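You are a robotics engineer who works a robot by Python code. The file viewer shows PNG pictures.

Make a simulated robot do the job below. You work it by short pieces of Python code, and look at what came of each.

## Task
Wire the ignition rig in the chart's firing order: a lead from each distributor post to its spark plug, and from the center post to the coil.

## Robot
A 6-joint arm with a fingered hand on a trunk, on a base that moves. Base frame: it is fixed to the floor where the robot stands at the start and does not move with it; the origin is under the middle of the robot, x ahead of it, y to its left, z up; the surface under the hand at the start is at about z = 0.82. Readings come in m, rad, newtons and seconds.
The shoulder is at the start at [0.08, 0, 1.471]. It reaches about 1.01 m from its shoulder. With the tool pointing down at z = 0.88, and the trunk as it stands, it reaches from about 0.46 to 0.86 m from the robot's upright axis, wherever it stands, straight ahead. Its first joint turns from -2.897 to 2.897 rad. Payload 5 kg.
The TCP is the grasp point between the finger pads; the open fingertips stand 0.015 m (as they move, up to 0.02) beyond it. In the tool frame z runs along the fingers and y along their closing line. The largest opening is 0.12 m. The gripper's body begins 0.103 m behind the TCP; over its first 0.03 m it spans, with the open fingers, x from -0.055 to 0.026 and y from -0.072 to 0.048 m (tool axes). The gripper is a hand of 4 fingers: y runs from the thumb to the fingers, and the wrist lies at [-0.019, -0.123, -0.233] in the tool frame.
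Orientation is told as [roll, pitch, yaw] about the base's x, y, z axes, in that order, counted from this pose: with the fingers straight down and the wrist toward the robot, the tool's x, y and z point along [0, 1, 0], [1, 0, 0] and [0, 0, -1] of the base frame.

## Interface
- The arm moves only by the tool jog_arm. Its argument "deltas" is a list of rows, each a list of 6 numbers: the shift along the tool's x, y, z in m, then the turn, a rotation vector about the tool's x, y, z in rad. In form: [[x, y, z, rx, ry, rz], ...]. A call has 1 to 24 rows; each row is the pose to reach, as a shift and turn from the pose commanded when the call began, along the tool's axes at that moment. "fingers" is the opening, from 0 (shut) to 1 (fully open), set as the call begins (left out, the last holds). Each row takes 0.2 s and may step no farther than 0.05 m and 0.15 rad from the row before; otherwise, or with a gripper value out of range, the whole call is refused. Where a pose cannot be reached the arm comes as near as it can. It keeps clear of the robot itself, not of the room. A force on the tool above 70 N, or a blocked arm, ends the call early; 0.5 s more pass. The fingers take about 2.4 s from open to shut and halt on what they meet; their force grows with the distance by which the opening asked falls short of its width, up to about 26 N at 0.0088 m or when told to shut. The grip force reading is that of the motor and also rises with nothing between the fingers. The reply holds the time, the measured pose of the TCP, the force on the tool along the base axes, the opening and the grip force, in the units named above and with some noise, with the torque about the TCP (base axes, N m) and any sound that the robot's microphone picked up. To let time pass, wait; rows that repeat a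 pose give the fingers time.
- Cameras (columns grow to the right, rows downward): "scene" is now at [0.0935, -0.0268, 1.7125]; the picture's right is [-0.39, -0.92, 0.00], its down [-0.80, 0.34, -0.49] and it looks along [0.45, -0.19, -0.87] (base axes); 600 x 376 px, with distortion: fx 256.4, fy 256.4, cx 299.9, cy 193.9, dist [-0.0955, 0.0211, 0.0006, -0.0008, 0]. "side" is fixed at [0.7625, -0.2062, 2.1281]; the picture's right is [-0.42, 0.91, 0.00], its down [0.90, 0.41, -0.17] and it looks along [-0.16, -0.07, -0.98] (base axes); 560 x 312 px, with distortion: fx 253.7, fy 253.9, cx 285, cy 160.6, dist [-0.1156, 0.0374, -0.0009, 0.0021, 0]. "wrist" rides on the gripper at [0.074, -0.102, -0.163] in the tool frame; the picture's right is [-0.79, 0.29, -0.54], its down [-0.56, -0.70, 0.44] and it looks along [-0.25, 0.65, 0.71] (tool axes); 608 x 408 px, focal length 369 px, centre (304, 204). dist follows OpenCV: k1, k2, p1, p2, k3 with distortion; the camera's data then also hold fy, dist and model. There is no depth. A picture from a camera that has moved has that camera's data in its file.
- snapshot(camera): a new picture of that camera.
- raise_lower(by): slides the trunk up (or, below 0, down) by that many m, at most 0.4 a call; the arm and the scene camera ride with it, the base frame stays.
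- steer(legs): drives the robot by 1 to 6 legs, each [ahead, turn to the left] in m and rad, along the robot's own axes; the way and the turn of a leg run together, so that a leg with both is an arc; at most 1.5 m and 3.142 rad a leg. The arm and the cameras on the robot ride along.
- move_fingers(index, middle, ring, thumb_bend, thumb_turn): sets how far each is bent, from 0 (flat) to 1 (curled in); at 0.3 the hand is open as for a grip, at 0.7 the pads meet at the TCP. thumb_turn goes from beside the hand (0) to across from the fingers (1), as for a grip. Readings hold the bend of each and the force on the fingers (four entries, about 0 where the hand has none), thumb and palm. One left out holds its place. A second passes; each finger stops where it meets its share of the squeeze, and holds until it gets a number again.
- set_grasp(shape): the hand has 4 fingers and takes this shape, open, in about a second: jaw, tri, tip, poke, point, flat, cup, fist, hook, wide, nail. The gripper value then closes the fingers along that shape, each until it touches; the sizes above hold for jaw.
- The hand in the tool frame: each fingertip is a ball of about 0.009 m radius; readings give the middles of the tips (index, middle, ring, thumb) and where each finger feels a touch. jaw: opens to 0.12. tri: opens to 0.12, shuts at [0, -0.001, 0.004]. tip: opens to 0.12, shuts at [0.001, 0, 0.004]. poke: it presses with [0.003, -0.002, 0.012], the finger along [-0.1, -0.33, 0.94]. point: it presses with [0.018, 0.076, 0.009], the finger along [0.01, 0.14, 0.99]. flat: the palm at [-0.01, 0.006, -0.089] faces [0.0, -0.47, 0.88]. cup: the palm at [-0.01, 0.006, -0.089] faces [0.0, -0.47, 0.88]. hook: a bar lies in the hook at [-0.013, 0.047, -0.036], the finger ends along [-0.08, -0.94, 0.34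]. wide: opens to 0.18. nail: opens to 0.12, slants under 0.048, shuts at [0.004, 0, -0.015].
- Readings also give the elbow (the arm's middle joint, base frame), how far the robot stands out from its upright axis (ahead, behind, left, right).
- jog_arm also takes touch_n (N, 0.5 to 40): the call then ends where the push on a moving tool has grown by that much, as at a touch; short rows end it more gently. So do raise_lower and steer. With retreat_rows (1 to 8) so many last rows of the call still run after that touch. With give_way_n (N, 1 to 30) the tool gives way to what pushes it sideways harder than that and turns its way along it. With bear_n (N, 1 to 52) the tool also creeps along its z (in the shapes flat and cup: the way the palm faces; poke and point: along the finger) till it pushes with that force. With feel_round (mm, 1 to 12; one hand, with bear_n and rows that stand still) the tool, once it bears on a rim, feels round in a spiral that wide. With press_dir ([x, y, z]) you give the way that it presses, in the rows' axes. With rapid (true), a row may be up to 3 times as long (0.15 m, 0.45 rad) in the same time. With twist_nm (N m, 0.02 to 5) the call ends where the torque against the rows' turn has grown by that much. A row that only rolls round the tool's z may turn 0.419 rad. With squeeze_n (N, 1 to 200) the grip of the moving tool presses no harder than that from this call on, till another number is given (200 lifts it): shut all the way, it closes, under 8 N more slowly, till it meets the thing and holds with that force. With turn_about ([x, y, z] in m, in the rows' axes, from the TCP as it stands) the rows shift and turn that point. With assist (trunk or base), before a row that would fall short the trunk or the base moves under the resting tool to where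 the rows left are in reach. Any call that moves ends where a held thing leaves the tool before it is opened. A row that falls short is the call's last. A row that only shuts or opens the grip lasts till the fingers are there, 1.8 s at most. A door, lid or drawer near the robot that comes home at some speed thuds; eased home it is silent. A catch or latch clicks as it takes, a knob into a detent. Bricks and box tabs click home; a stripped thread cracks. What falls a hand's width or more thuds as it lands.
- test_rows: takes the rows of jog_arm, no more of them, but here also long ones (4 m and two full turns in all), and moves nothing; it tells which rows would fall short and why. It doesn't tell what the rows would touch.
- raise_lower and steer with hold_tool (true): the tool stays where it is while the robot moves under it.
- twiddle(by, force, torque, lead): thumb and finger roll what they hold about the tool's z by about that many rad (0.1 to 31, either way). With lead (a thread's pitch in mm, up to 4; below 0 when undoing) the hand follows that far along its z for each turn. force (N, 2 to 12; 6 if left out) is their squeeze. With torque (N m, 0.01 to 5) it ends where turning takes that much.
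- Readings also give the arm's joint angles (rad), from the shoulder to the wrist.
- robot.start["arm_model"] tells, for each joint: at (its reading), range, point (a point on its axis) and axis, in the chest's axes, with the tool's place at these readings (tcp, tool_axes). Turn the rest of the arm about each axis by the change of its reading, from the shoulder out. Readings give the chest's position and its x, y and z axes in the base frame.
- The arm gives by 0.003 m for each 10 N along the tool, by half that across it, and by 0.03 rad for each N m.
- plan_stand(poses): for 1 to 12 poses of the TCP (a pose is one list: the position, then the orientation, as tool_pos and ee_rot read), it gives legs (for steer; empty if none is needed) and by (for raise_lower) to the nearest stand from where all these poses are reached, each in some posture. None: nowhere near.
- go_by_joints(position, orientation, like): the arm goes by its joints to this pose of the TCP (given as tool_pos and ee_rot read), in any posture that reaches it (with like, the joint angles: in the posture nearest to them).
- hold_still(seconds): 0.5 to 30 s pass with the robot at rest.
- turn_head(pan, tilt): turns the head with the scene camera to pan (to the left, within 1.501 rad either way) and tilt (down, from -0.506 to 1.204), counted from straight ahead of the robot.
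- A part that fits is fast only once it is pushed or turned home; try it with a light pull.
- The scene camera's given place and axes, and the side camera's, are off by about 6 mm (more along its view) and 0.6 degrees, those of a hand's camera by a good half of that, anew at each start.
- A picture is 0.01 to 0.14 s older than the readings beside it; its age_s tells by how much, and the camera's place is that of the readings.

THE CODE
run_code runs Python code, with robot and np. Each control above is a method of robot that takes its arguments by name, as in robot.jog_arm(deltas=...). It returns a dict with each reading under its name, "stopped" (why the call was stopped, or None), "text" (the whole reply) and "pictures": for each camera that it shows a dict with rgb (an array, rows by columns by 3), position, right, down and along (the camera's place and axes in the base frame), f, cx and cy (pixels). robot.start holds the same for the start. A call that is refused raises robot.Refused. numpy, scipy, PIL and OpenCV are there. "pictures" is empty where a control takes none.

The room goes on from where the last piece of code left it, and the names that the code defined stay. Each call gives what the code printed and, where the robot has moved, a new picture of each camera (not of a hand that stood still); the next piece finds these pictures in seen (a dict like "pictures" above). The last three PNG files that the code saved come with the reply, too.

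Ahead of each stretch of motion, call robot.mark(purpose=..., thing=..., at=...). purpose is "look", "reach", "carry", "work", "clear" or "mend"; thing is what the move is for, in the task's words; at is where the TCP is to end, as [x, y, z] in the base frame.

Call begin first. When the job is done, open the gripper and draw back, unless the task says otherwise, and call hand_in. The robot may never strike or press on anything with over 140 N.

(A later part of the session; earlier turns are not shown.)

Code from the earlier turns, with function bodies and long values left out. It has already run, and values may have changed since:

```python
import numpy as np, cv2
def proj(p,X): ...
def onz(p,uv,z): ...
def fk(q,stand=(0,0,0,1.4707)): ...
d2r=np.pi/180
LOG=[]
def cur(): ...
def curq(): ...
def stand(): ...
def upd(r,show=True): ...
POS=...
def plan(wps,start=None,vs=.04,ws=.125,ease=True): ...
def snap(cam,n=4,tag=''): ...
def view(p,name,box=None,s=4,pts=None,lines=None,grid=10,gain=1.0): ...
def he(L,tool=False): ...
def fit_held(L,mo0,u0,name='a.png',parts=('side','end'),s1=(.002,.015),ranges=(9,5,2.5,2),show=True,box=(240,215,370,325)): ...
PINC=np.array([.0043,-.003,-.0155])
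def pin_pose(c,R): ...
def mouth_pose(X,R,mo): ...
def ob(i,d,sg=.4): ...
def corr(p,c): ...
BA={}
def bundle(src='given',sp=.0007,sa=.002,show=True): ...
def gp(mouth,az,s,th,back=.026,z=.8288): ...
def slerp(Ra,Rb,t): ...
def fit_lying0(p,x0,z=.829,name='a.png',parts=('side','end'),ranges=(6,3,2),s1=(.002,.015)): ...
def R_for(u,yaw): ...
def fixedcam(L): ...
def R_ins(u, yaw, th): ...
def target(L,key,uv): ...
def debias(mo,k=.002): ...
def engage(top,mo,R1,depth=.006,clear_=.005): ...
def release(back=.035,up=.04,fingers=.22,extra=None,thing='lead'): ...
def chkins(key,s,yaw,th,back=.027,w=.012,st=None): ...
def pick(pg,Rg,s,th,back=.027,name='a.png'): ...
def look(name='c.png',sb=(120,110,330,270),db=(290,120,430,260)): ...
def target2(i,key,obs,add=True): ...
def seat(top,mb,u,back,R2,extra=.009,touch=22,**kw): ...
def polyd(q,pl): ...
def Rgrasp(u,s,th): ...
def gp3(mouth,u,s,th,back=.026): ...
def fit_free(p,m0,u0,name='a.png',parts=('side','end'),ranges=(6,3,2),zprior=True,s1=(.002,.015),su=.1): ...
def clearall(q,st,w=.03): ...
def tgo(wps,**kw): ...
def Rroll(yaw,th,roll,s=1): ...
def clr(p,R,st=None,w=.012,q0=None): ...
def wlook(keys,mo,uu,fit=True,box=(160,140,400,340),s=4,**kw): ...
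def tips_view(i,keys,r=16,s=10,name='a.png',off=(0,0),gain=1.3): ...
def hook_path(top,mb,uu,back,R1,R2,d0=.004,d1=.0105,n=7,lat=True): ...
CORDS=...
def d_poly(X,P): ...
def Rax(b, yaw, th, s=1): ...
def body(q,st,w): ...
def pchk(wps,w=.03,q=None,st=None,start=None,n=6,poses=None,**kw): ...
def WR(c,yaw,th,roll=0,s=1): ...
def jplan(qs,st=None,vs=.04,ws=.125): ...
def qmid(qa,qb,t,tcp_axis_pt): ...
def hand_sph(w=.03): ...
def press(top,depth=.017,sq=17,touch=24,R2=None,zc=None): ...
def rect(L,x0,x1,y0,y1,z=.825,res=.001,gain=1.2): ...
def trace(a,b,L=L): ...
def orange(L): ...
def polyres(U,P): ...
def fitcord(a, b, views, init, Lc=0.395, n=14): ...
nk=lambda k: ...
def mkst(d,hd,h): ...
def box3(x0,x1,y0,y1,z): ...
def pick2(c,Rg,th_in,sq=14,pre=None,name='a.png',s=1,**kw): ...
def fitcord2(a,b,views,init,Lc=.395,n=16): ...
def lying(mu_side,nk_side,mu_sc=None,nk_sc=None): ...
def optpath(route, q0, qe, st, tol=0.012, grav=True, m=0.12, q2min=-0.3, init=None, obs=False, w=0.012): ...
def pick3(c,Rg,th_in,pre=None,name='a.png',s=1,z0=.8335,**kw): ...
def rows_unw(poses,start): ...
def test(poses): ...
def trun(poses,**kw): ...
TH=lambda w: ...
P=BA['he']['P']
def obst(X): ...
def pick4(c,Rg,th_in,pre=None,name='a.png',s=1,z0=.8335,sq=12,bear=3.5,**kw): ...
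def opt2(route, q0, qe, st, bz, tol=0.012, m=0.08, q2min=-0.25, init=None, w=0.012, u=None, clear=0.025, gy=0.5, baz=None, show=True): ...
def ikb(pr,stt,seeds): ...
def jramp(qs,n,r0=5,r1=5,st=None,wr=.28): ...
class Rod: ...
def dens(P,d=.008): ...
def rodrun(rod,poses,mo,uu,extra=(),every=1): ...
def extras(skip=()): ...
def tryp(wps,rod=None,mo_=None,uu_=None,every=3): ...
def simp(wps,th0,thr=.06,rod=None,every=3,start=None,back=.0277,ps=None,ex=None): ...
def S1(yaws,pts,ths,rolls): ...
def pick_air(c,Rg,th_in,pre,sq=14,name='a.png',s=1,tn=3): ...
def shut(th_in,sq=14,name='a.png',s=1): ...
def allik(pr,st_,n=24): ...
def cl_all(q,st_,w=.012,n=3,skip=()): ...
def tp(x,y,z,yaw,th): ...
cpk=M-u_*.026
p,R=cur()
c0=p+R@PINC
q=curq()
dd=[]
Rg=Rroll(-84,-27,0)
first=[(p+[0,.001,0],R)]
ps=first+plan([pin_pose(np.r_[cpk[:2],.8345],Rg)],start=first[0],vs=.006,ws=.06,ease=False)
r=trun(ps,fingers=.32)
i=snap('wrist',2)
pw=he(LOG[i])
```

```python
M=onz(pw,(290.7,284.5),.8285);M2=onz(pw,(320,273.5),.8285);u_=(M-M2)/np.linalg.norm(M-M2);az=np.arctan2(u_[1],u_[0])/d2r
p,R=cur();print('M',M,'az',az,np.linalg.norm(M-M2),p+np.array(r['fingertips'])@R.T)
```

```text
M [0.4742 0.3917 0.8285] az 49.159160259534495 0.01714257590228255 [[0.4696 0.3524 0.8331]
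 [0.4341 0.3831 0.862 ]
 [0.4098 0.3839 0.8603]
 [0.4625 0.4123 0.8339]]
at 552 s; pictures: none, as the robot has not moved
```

```python
m_,u_=fit_free(pw,M,u_,'b.png');az=np.arctan2(u_[1],u_[0])/d2r
cpk=m_-u_*.026;Rg=Rroll(az-90,-29,2);c0=p+R@PINC
ps=plan([pin_pose(c0+[0,0,.008],R),pin_pose(np.r_[cpk[:2],.8435],Rg)],vs=.008,ws=.12,ease=False);pchk(None,poses=ps,w=.036)
r=trun(ps,fingers=.29)
i=snap('wrist',2);pw=he(LOG[i])
view(LOG[i]['p'],'a.png',(220,190,400,370),5,grid=10,gain=1.3,pts={'m':proj(pw,m_)[0]})
```

```text
mouth [0.4765 0.3942 0.8292] az 43.7 pitch 7.1 (19, 25, 0.29)
rows 7 bad [] marg 0.21 jump 0.14 q2min 0.26 [('cD', (-13, 22, 2)), ('board', (10, 22, 6)), ('table', (12, 24, 0)), ('p1', (28, 9, 6)), ('railL', (36, 9, 6)), ('p3', (53, 9, 6))] qend [-1.78  0.26  1.34 -0.82 -1.49  2.17]
t 554.3 stop None p [0.4648, 0.378, 0.8271] e [0.513, -0.041, -0.817] F [0.2, 0.3, -0.3] w 0.0359 g 0.0 q [-1.784, 0.264, 0.0, 1.328, -0.829, -1.487, 2.189] h 1.4309
   | joints allow a turn about the tool's z of: [1.047, -1.396]
at 554 s; pictures: scene, wrist, side, b.png, a.png
```

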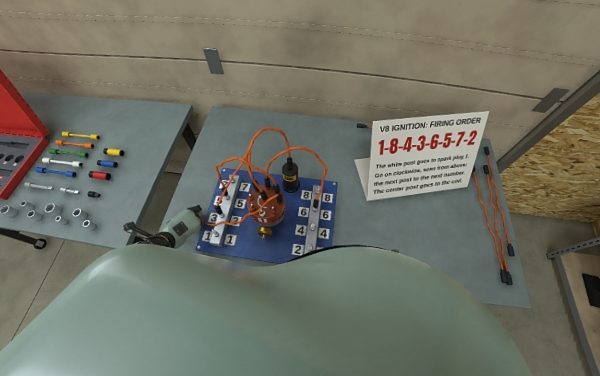

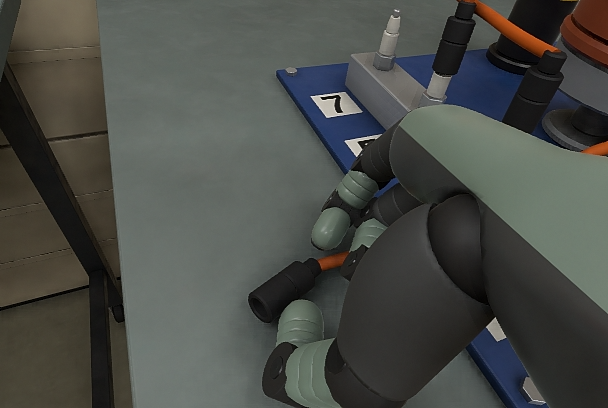

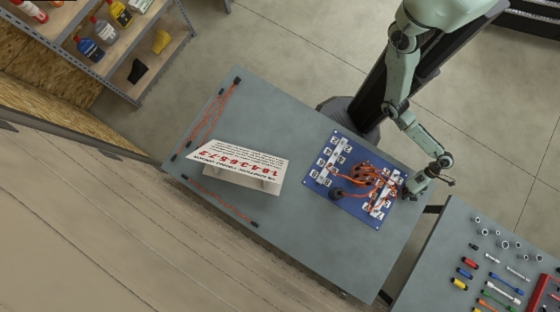

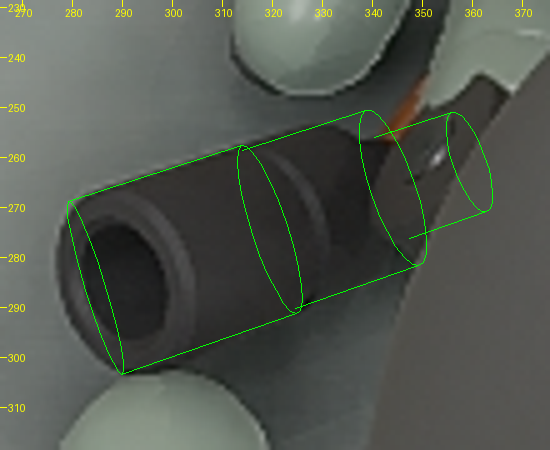

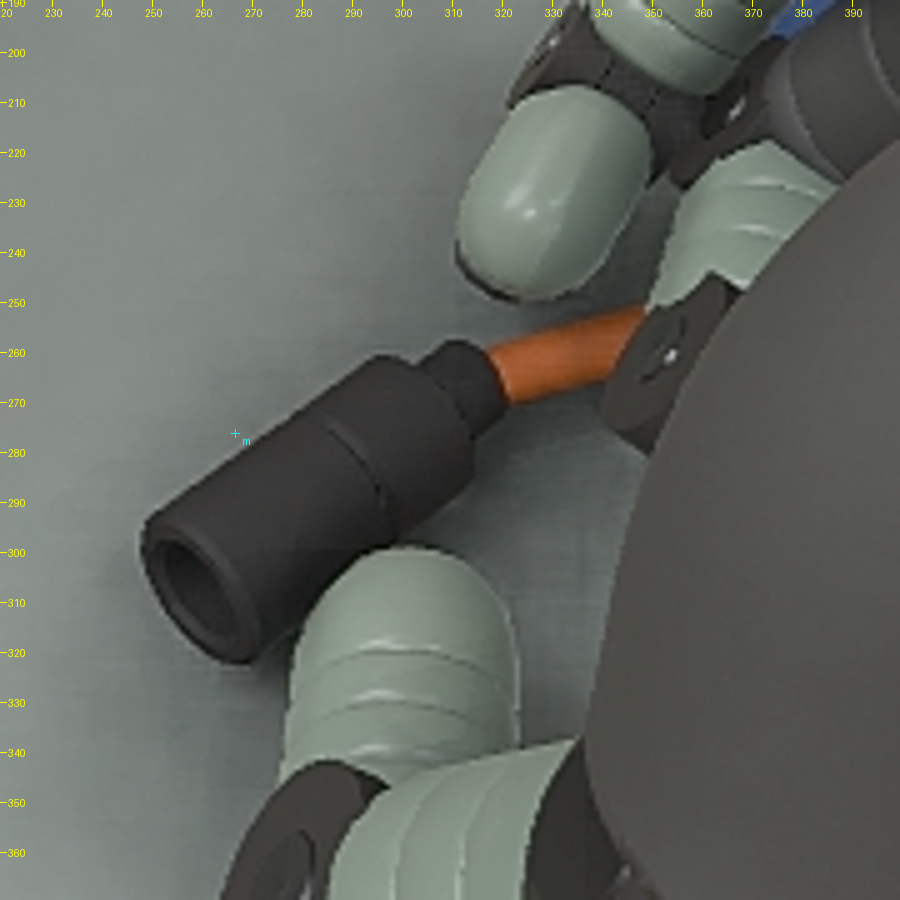

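```python
M=onz(pw,(260,306.5),.8285);M2=onz(pw,(315,266),.8285);u_=(M-M2)/np.linalg.norm(M-M2);print(M,np.arctan2(u_[1],u_[0])/d2r,np.linalg.norm(M-M2))
m_,u_=fit_free(pw,M,u_,'b.png');az=np.arctan2(u_[1],u_[0])/d2r
p,R=cur();print(p+np.array(r['fingertips'])@R.T, p+R@PINC)
i1,i2=look('c.png',sb=(150,170,260,260),db=(370,160,440,220))
```

```text
[0.4623 0.405  0.8285] 102.43697109384986 0.03922467511459321
mouth [0.4605 0.4065 0.831 ] az 105.7 pitch -5.0 (21, 25, 0.15)
[[0.4792 0.3558 0.8424]
 [0.4333 0.3562 0.8696]
 [0.413  0.3431 0.8682]
 [0.4414 0.3932 0.8412]] [0.4595 0.378  0.8426]
at 554 s; pictures: b.png, c.png
```

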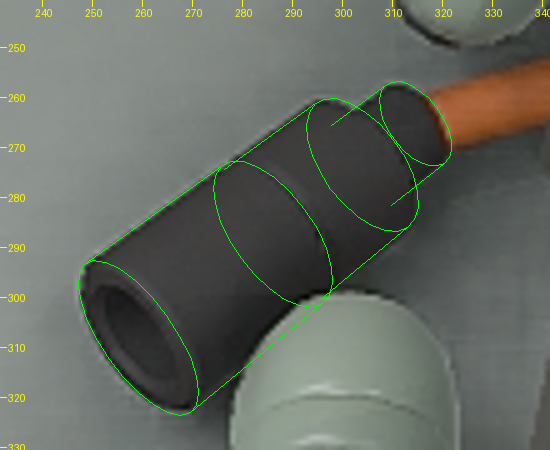

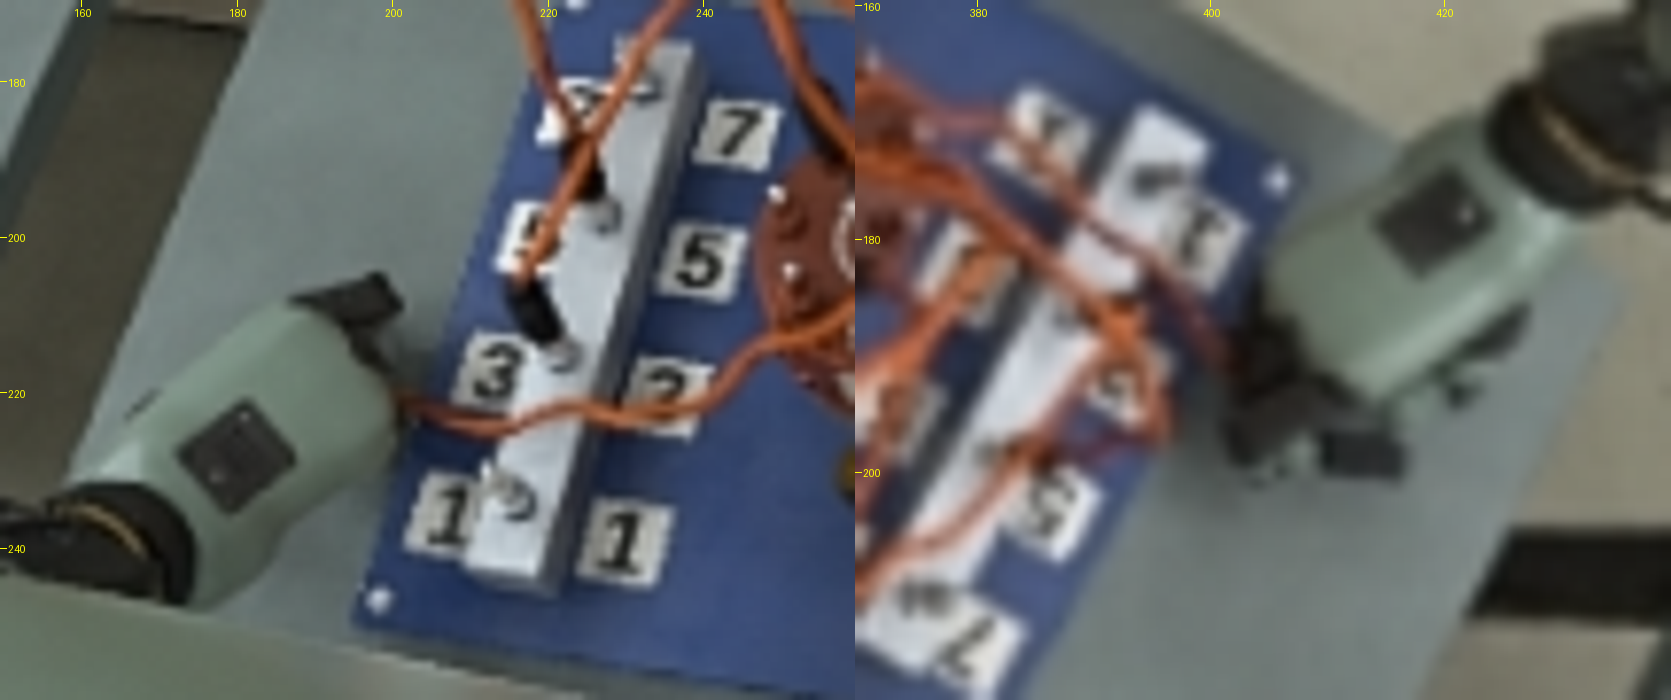

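```python
c0=p+R@PINC
ps=plan([pin_pose(c0+[0,0,.014],Rroll(-44,-27,2)),WR([.458,.378,.864],-10,-27,2)],vs=.01,ws=.12,ease=False);pchk(None,poses=ps,w=.036)
r=trun(ps)
i=snap('wrist',2);pw=he(LOG[i])
view(LOG[i]['p'],'a.png',(200,190,400,390),4.5,grid=10,gain=1.3,pts={'m':proj(pw,m_)[0]})
i1,i2=look('c.png',sb=(150,170,260,260),db=(370,160,440,220))
```

```text
rows 7 bad [] marg 0.5 jump 0.14 q2min 0.07 [('cD', (2, 7, 0)), ('board', (21, 22, 0)), ('table', (24, 25, 0)), ('p3', (26, 9, 6)), ('cA', (31, 9, 6)), ('p1', (35, 9, 0))] qend [-1.61  0.07  1.66 -0.52 -1.1   1.42]
t 556.2 stop None p [0.461, 0.379, 0.85] e [0.47, -0.033, -0.171] F [-0.6, 0.1, 0.3] w 0.0359 g 0.0 q [-1.609, 0.068, 0.0, 1.665, -0.515, -1.096, 1.415] h 1.4309
   | joints allow a turn about the tool's z of: [1.92, -3.84]
at 556 s; pictures: scene, wrist, side, a.png, c.png
```

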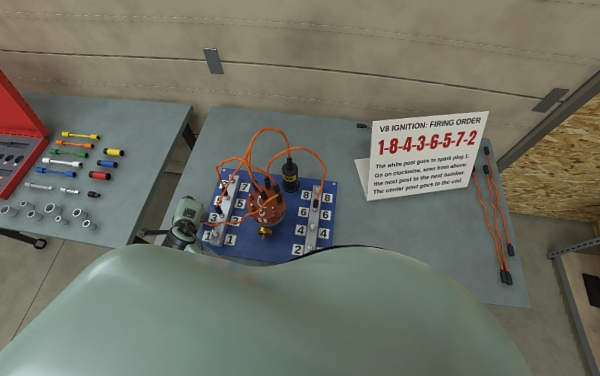

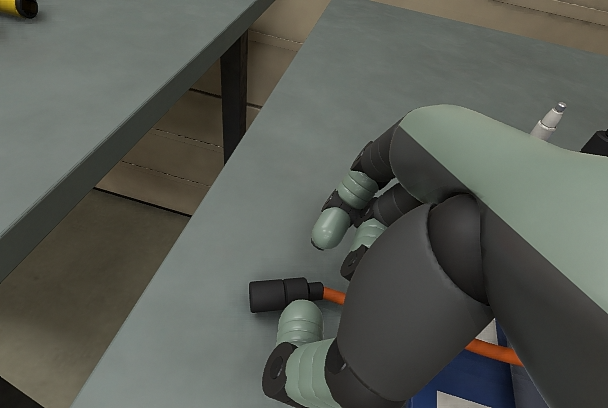

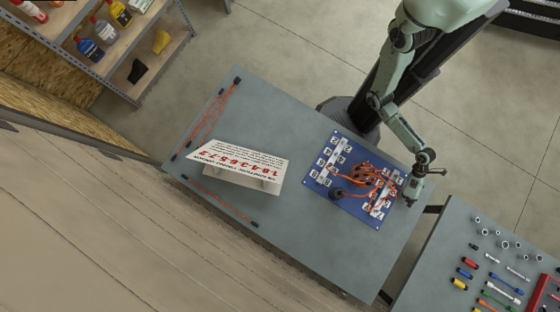

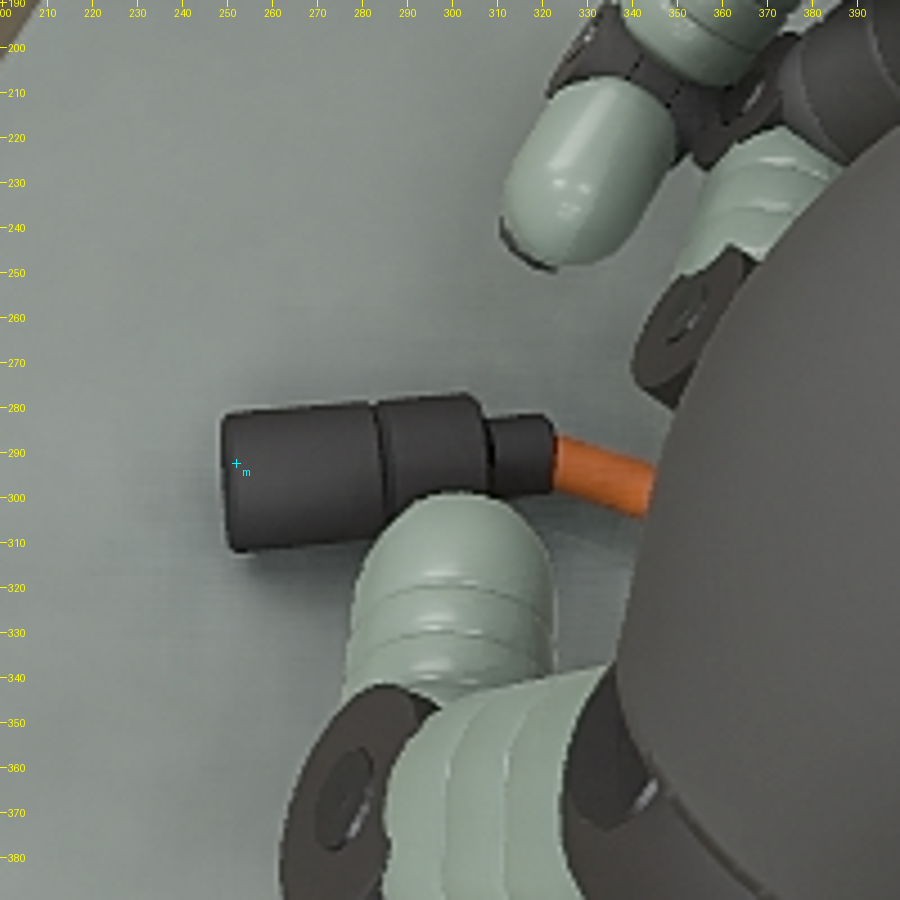

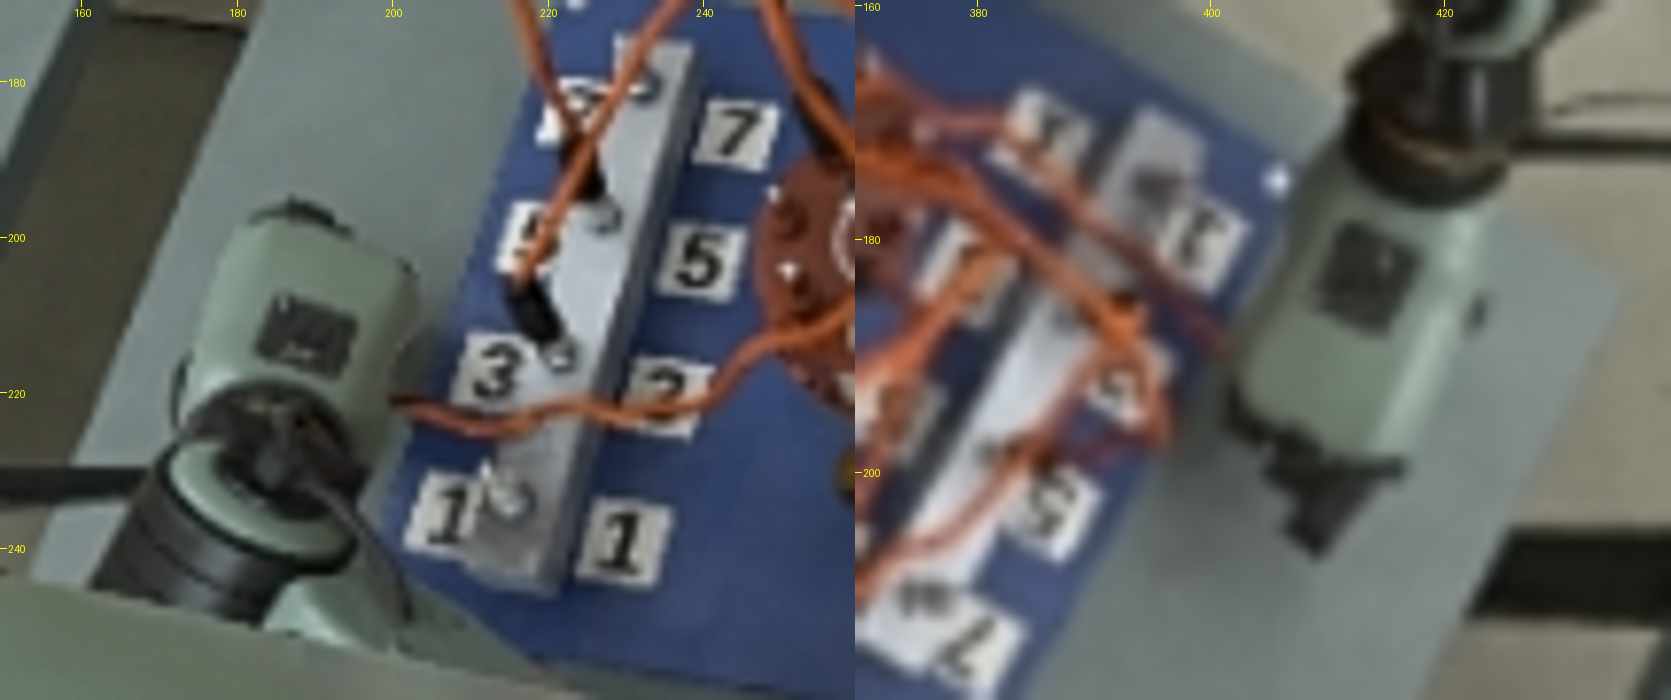

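```python
M=onz(pw,(249.5,296.5),.8285);M2=onz(pw,(322,290.5),.8285);u_=(M-M2)/np.linalg.norm(M-M2)
m_,u_=fit_free(pw,M,u_,'b.png');az=np.arctan2(u_[1],u_[0])/d2r
cpk=m_-u_*.0265;Rg=Rroll(az-90,-31,0)
pre=pin_pose(np.r_[cpk[:2],.853],Rg)
pchk(None,poses=plan([pre,pin_pose(np.r_[cpk[:2],.829],Rg)],vs=.012,ws=.06),w=.036)
robot.mark(purpose='reach',thing='free boot of lead 7',at=pin_pose(np.r_[cpk[:2],.83],Rg)[0].tolist())
mo,uu=pick4(cpk,Rg,59,pre=pre,sq=14)
```

```text
mouth [0.4587 0.4072 0.8288] az 107.7 pitch -0.9 (25, 25, 0.09)
rows 12 bad [] marg 0.89 jump 0.11 q2min 0.06 [('cD', (-7, 19, 11)), ('table', (-2, 22, 11)), ('p3', (3, 14, 9)), ('cA', (9, 14, 11)), ('p1', (10, 14, 11)), ('board', (22, 7, 11))] qend [-1.36  0.08  1.53  0.15 -0.81  0.58]
touch True [[0.4947, 0.3899, 0.8291], [0.4439, 0.3725, 0.8316]] F [-0.9, 0.6, 0.7] [None, None, None, [-0.0024, -0.0296, -0.0069]]
t 562.9 stop None p [0.4678, 0.3851, 0.8146] e [0.539, 0.003, 0.308] F [-0.7, 0.0, 3.7] w 0.0115 g 13.9 q [-1.363, 0.08, 0.0, 1.536, 0.147, -0.815, 0.581] h 1.4298
   | mean force: [-1.03, -0.46, 3.9]
   | touch: [[0.0043, 0.0076, -0.0157], -, -, [0.003, -0.0105, -0.0158]]
   | joints allow a turn about the tool's z of: [2.618, -2.094]
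held mouth [ 0.0258 -0.0028  0.0012] u [ 0.8354 -0.0401  0.5481] th 56.7 uy -2.3 back 0.0275 off [-0.0016  0.0001  0.0025] (25, 25, 0.11)
at 563 s; pictures: scene, wrist, side, b.png, a.png
```

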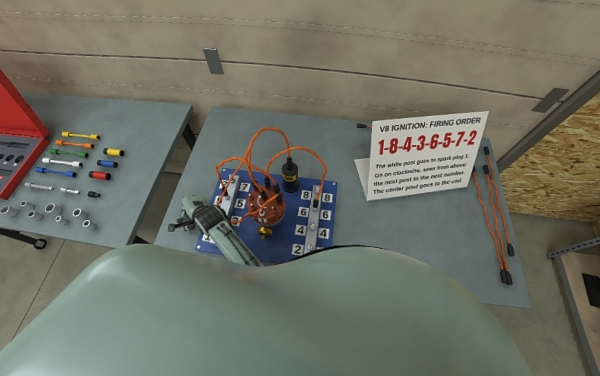

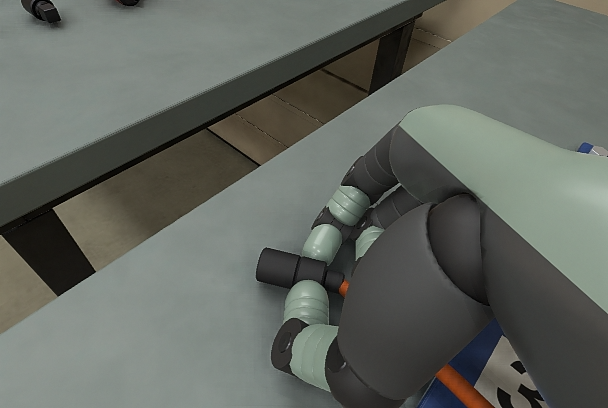

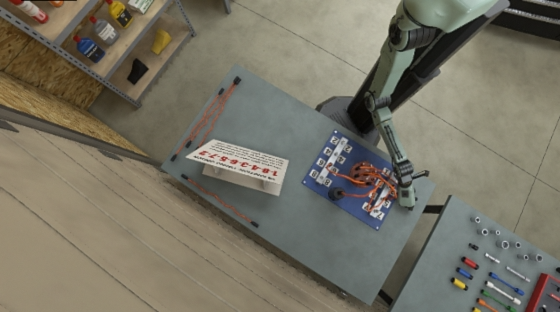

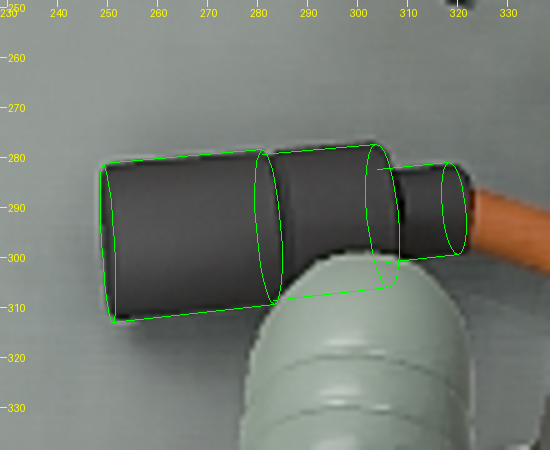

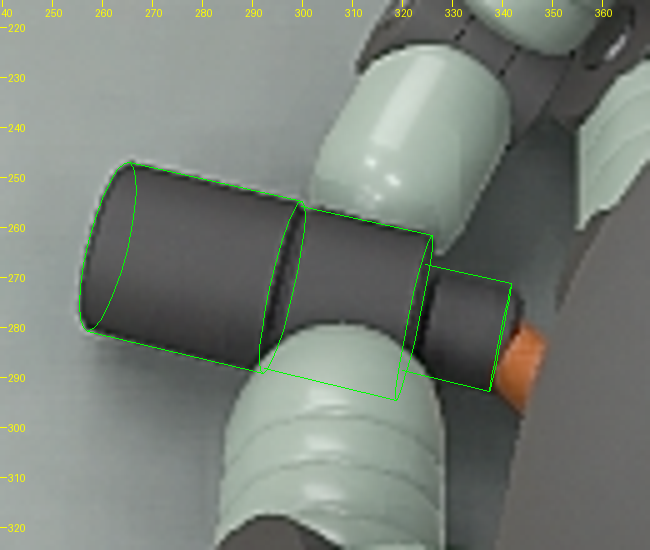

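```python
p,R=cur();c0=p+R@PINC;print(c0)
W_=[pin_pose(c0+[0,-.001,.012],R),WR([.47,.383,.89],16,-27),WR([.472,.392,.97],12,-15),WR([.478,.395,1.06],8,0),WR([.488,.378,1.15],5,12),WR([.505,.352,1.20],3,20)]
ps=plan(W_,vs=.032);pchk(None,poses=ps,w=.012)
print([round(np.linalg.norm(a+b@(mo-uu*.042)-nk('d7')),3) for a,b in ps])
robot.mark(purpose='carry',thing='free boot of lead 7 to spark plug 7',at=[.609,.216,.92])
r=trun(ps)
i1,i2=look('c.png',sb=(150,100,340,270),db=(320,140,450,230))
```

```text
[0.4663 0.3801 0.8301]
rows 14 bad [10, 11, 12, 13] marg 0.0 jump 0.15 q2min 0.08 [('p3', (5, 14, 0)), ('cD', (7, 3, 0)), ('cA', (13, 13, 0)), ('table', (18, 22, 0)), ('p1', (28, 14, 0)), ('board', (31, 7, 0))] qend [-1.62  0.77  1.73 -0.87 -2.01  0.22]
[np.float64(0.373), np.float64(0.363), np.float64(0.356), np.float64(0.352), np.float64(0.35), np.float64(0.35), np.float64(0.352), np.float64(0.357), np.float64(0.361), np.float64(0.364), np.float64(0.368), np.float64(0.371), np.float64(0.372), np.float64(0.373)]
would fall short: row 11, 12, 13, 14, 15 (row 11: joint 5 at its end (1 is at the shoulder); short by 0.009 m and 0.017 rad; the last pose is in reach with the trunk moved by 0.1 m; with assist the robot looks for a place from which the rows are in reach)
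Traceback (most recent call last):
  File "code297", line 6, in <module>
    r=trun(ps)
  File "code177", line 15, in trun
    if 'every row' not in t: print(t);raise RuntimeError('not run')
                                      ^^^^^^^^^^^^^^^^^^^^^^^^^^^^^
RuntimeError: not run
at 563 s; pictures: scene, wrist, side
```

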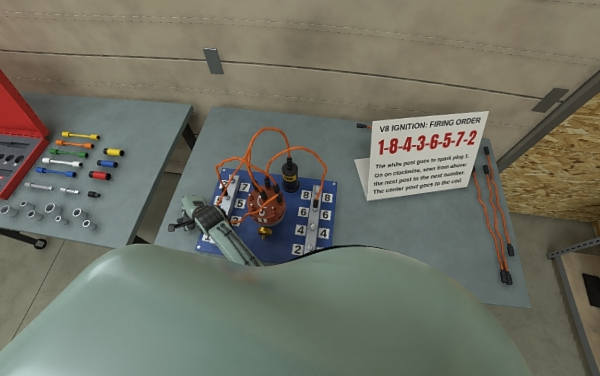

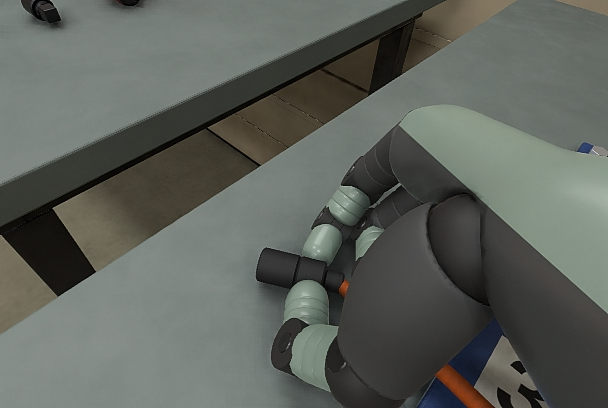

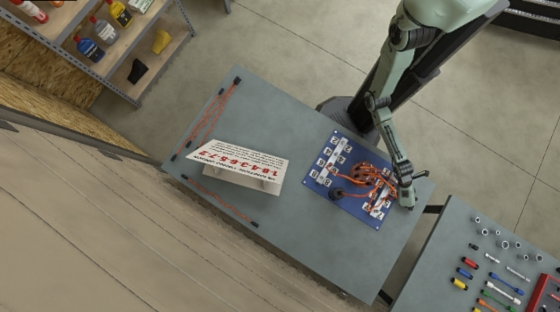

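```python
W_=[pin_pose(c0+[0,-.001,.012],R),WR([.47,.385,.89],16,-28),WR([.472,.396,.97],14,-24),WR([.478,.398,1.06],12,-20),WR([.488,.384,1.135],10,-17),WR([.503,.365,1.18],8,-15)]
ps=plan(W_,vs=.032);pchk(None,poses=ps,w=.012)
print([round(float(np.linalg.norm(a+b@(mo-uu*.042)-nk('d7'))),3) for a,b in ps])
r=trun(ps)
i1,i2=look('c.png',sb=(150,100,340,270),db=(320,140,450,230))
```

```text
rows 13 bad [] marg 0.05 jump 0.11 q2min 0.08 [('p3', (4, 14, 0)), ('cD', (8, 3, 0)), ('cA', (13, 13, 0)), ('table', (18, 22, 0)), ('p1', (28, 14, 0)), ('board', (31, 7, 0))] qend [-1.44  0.57  2.06 -0.25 -1.96  0.61]
[0.373, 0.364, 0.358, 0.356, 0.354, 0.353, 0.354, 0.358, 0.361, 0.363, 0.365, 0.366, 0.366]
t 565.8 stop None p [0.5042, 0.3668, 1.1599] e [0.264, 0.0, 0.142] F [-0.2, 0.0, 0.2] w 0.0099 g 6.8 q [-1.443, 0.553, 0.0, 2.068, -0.248, -1.953, 0.614] h 1.4299
   | touch: [[0.0046, 0.0075, -0.0149], -, -, [0.0042, -0.0089, -0.016]]
   | joints allow a turn about the tool's z of: [0.175, -1.92]
at 566 s; pictures: scene, wrist, side, c.png
```

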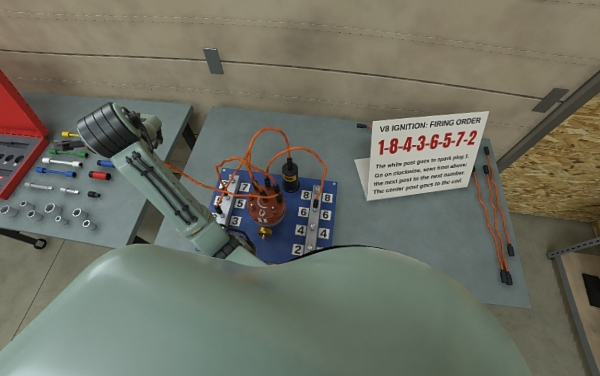

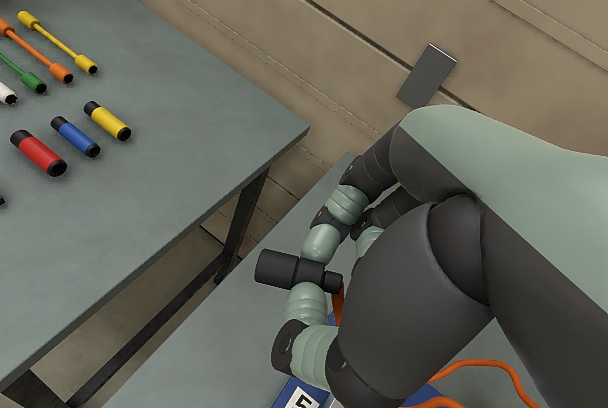

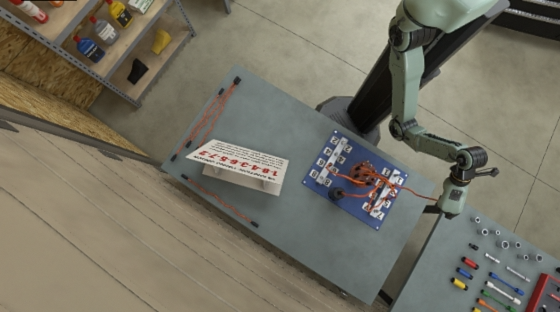

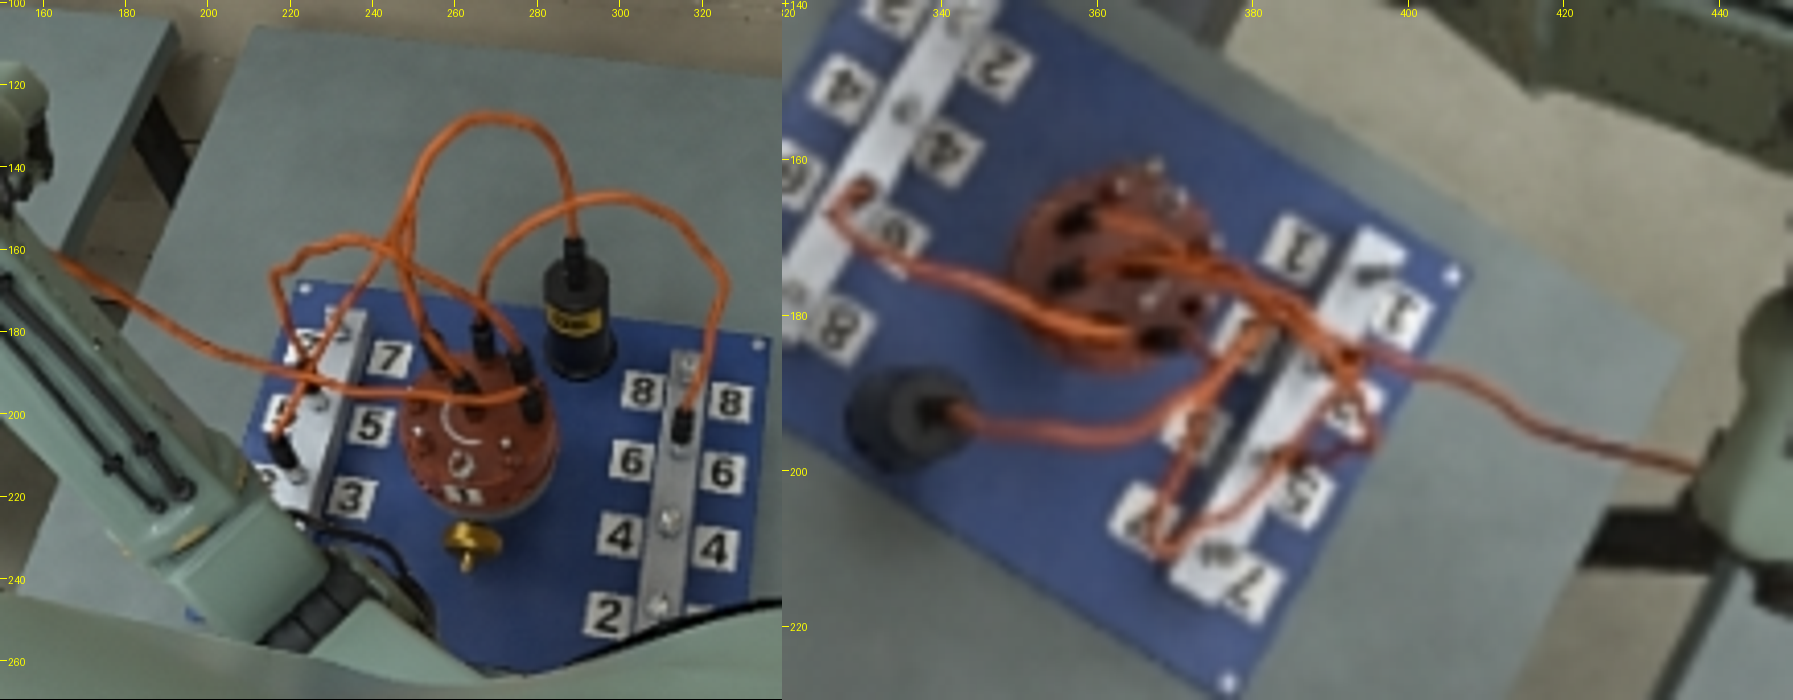

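```python
r=upd(robot.jog_arm(deltas=[[0]*6],fingers=0,squeeze_n=15))
i=snap('wrist',2);mo,uu,_=fit_held(LOG[i],mo,uu,'a.png')
del CORDS['D']
th_in=np.arctan2(uu[0],uu[2])/d2r
top=np.array(POS['p7']);R1=Rroll(-8,th_in-22,0);R2=Rroll(-8,th_in,0)
W_=[WR([.555,.355,1.185],6,-13),WR([.612,.325,1.165],4,-6),WR([.648,.288,1.10],0,6),WR([.644,.255,1.025],-4,20),mouth_pose(top+[.006,.006,.05],Rroll(-7,th_in-26,0),mo),mouth_pose(top+[0,0,.014],R1,mo)]
ps=plan(W_,vs=.028);pchk(None,poses=ps,w=.012)
K=np.array([.533,.198,1.08]);print([round(float(np.linalg.norm(a+b@(mo-uu*.042)-K)+np.linalg.norm(K-nk('d7'))),3) for a,b in ps]);print(test(ps))
```

```text
t 566.3 stop None p [0.504, 0.3672, 1.1598] e [0.264, -0.002, 0.142] F [0.7, 0.0, -0.5] w 0.01 g 6.6 q [-1.443, 0.553, 0.0, 2.068, -0.248, -1.953, 0.614] h 1.4299
   | mean force: [0.1, -0.52, -0.02]
   | touch: [[0.0047, 0.0067, -0.0151], -, -, [0.0047, -0.0101, -0.0166]]
   | joints allow a turn about the tool's z of: [0.175, -1.92]
held mouth [ 0.026  -0.0032  0.002 ] u [ 0.8345 -0.0333  0.55  ] th 56.6 uy -1.9 back 0.0275 off [-0.0014  0.0004  0.0022] (25, 25, 0.12)
rows 16 bad [] marg 0.06 jump 0.07 q2min 0.5 [('cH', (6, 4, 15)), ('p5', (7, 21, 15)), ('cA', (8, 25, 15)), ('p7', (32, 24, 15)), ('railL', (72, 24, 15)), ('p3', (73, 4, 15))] qend [-1.37  0.5   1.33 -0.87 -1.72  0.51]
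[0.376, 0.373, 0.37, 0.364, 0.357, 0.35, 0.343, 0.335, 0.326, 0.321, 0.32, 0.315, 0.307, 0.311, 0.324, 0.332]
every row is in reach
at 566 s; pictures: scene, wrist, side, a.png
```

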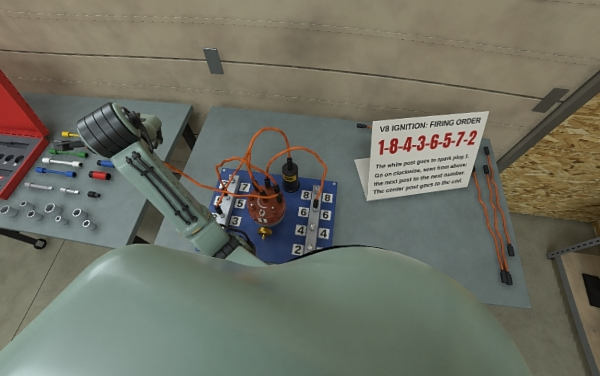

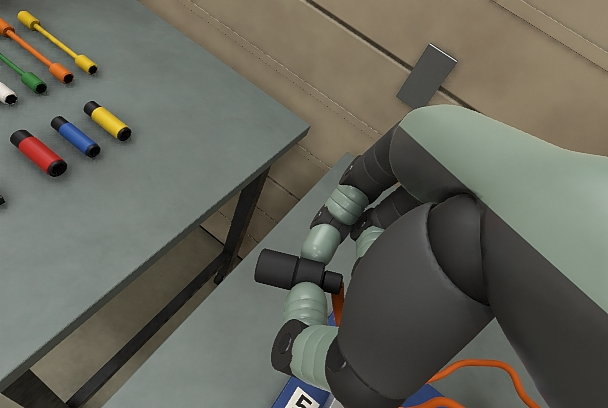

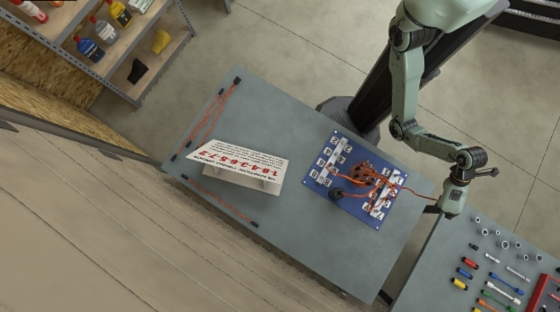

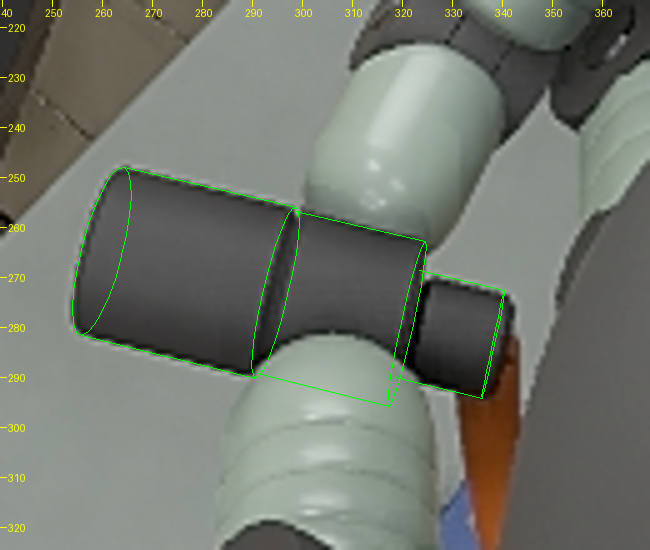

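```python
r=trun(ps)
i,mo,uu=wlook(['p7','p5','p3'],mo,uu)
i1,i2=look('c.png',sb=(150,100,340,270),db=(320,140,450,230))
```

```text
t 570.0 stop None p [0.6087, 0.1927, 0.9404] e [-0.609, 0.004, -0.136] F [0.7, -0.2, 0.7] w 0.0099 g 7.2 q [-1.365, 0.496, 0.0, 1.342, -0.869, -1.728, 0.492] h 1.4299
   | touch: [[0.0047, 0.0076, -0.015], -, -, [0.0032, -0.0096, -0.016]]
   | joints allow a turn about the tool's z of: [0.873, -2.269]
held mouth [ 0.0274 -0.0028 -0.0002] u [ 0.892  -0.0295  0.4512] th 63.2 uy -1.7 back 0.0276 off [-0.0014  0.      0.0027] (25, 25, 0.08)
{'p7': (228.9, 259.9), 'p5': (158.4, 392.5), 'p3': (29.4, 635.4)}
at 570 s; pictures: scene, wrist, side, b.png, a.png, c.png
```

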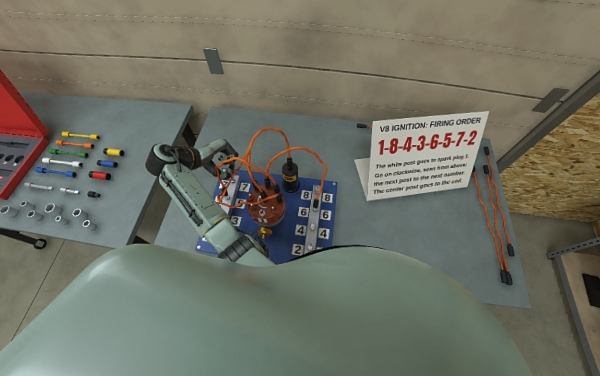

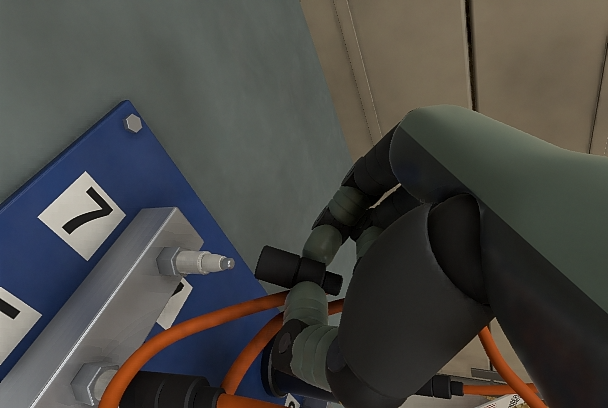

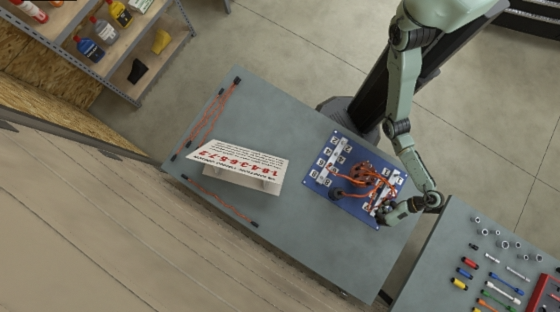

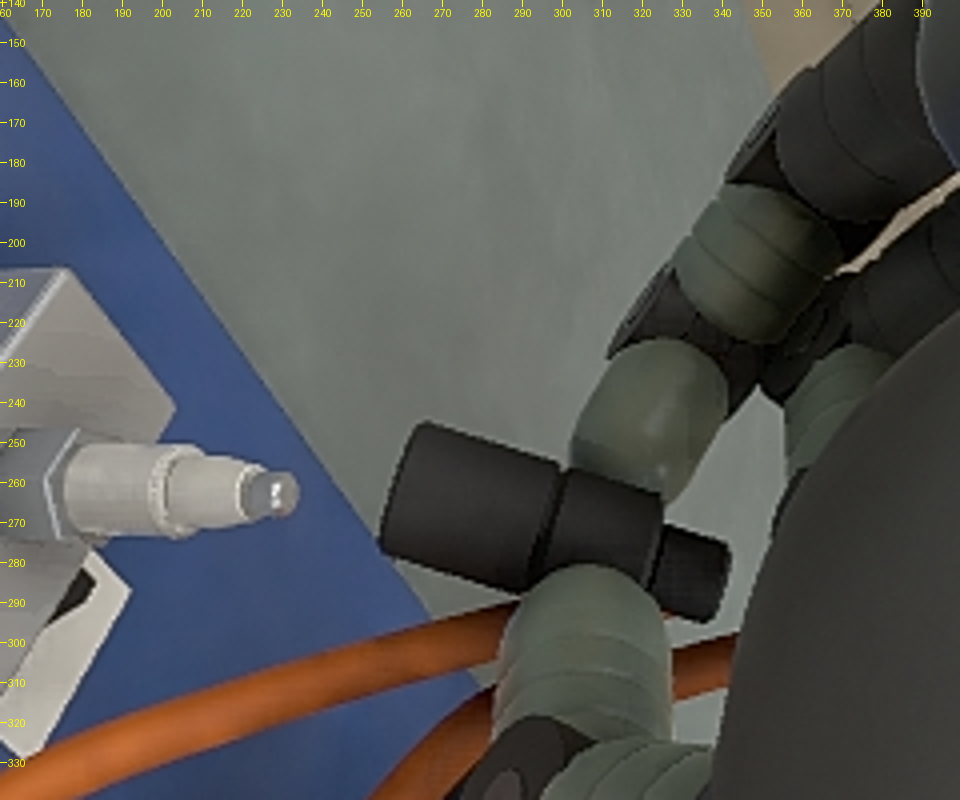

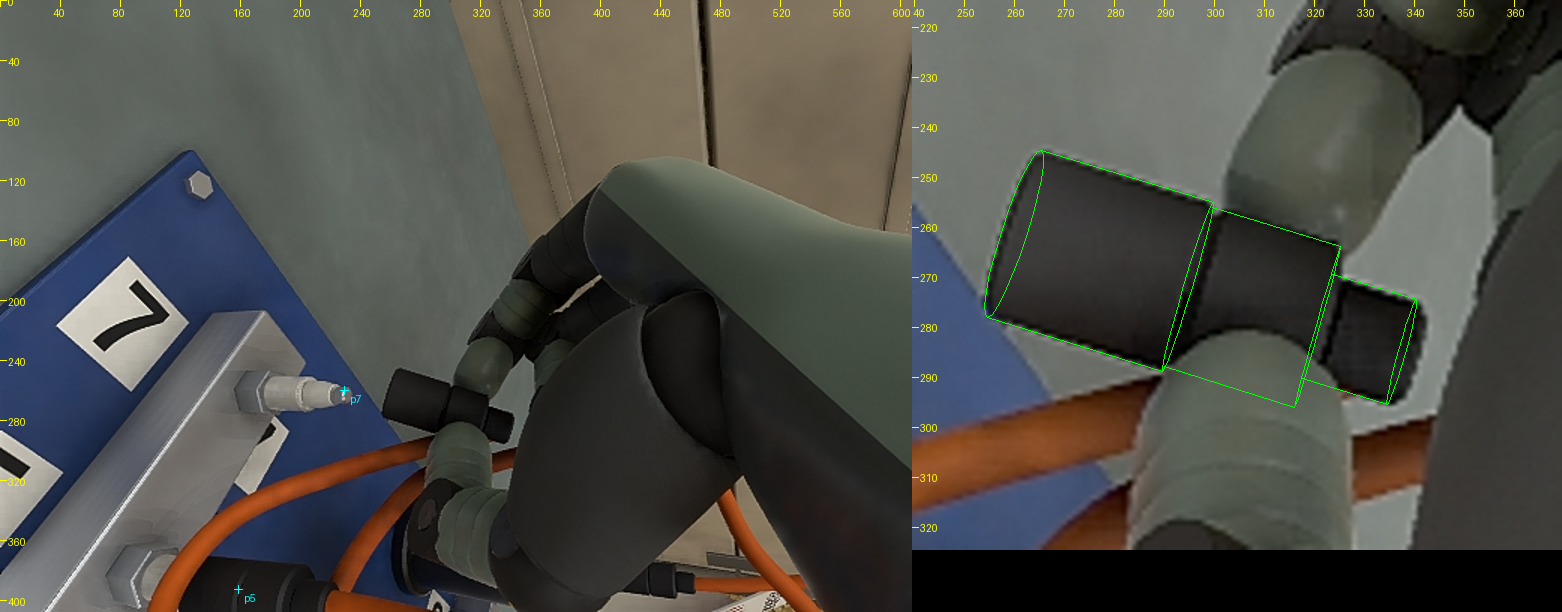

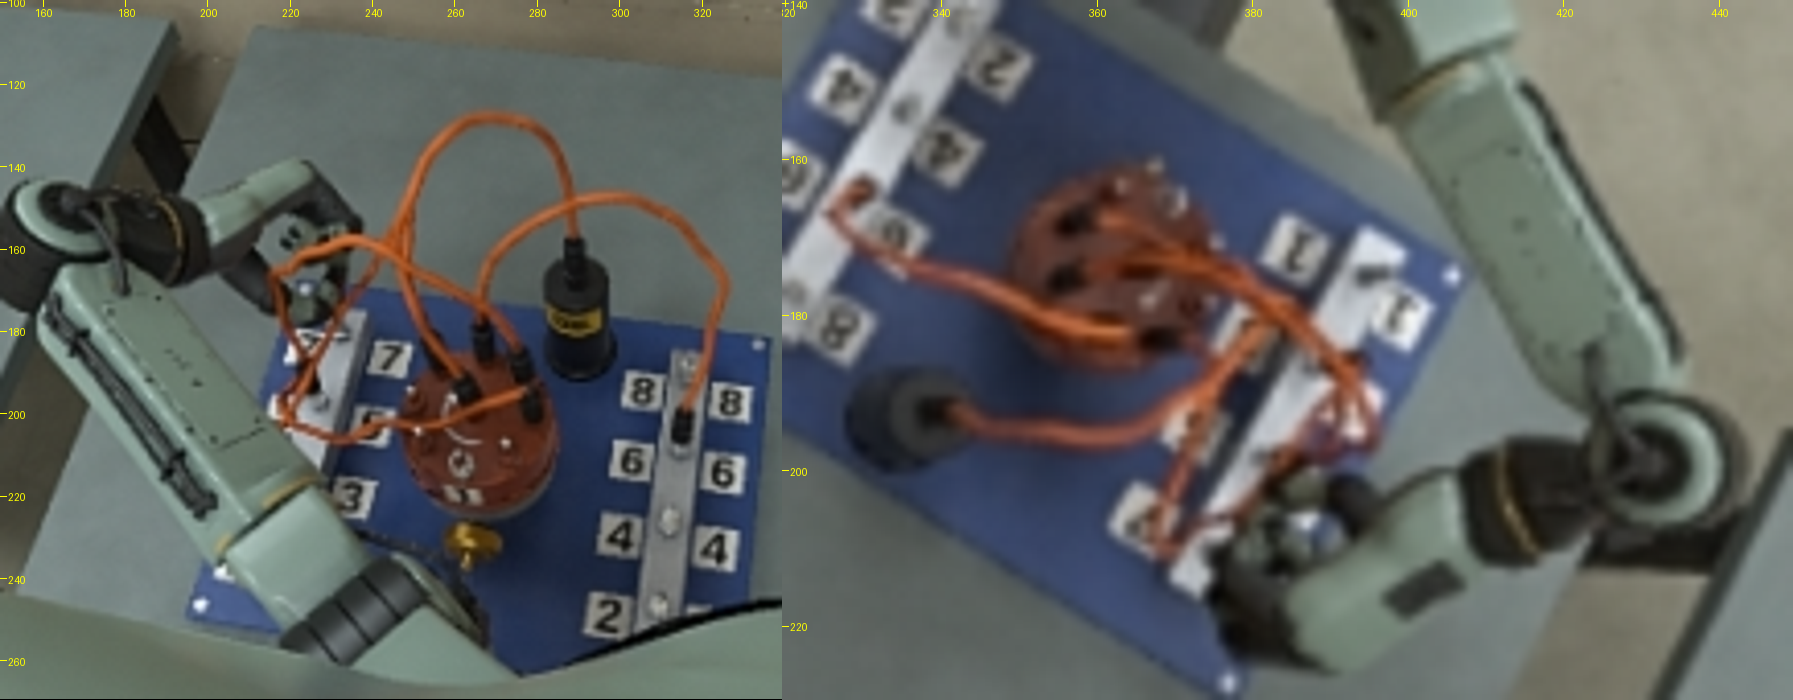

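```python
tips_view(i,['p7'],r=20,s=16)
pw=he(LOG[i]);print(list(BA['he']['P'].keys()))
print({k:proj(pw,v)[0].round(1).tolist() for k,v in BA['he']['P'].items() if 0<proj(pw,v)[0][0]<608 and 0<proj(pw,v)[0][1]<408})
print(proj(pw,P['p7']+[0,0,.0025]),proj(pw,P['p7']-[0,0,.0025]))
```

```text
['p1', 'p2', 'p3', 'p4', 'p5', 'p6', 'p7', 'p8', 'd1', 'd8', 'd4', 'd3', 'd6', 'd5', 'd7', 'd2', 'dc', 'coil', 's7', 's8', 's2', 's1', 'corner', 'Am']
{'p5': [158.4, 392.5], 'p7': [228.9, 259.9], 'coil': [425.0, 384.2], 's7': [133.7, 119.2], 's8': [331.7, 391.2], 'Am': [162.2, 45.4]}
[[232.578  259.9998]] [[225.2046 259.7536]]
at 570 s; pictures: a.png
```

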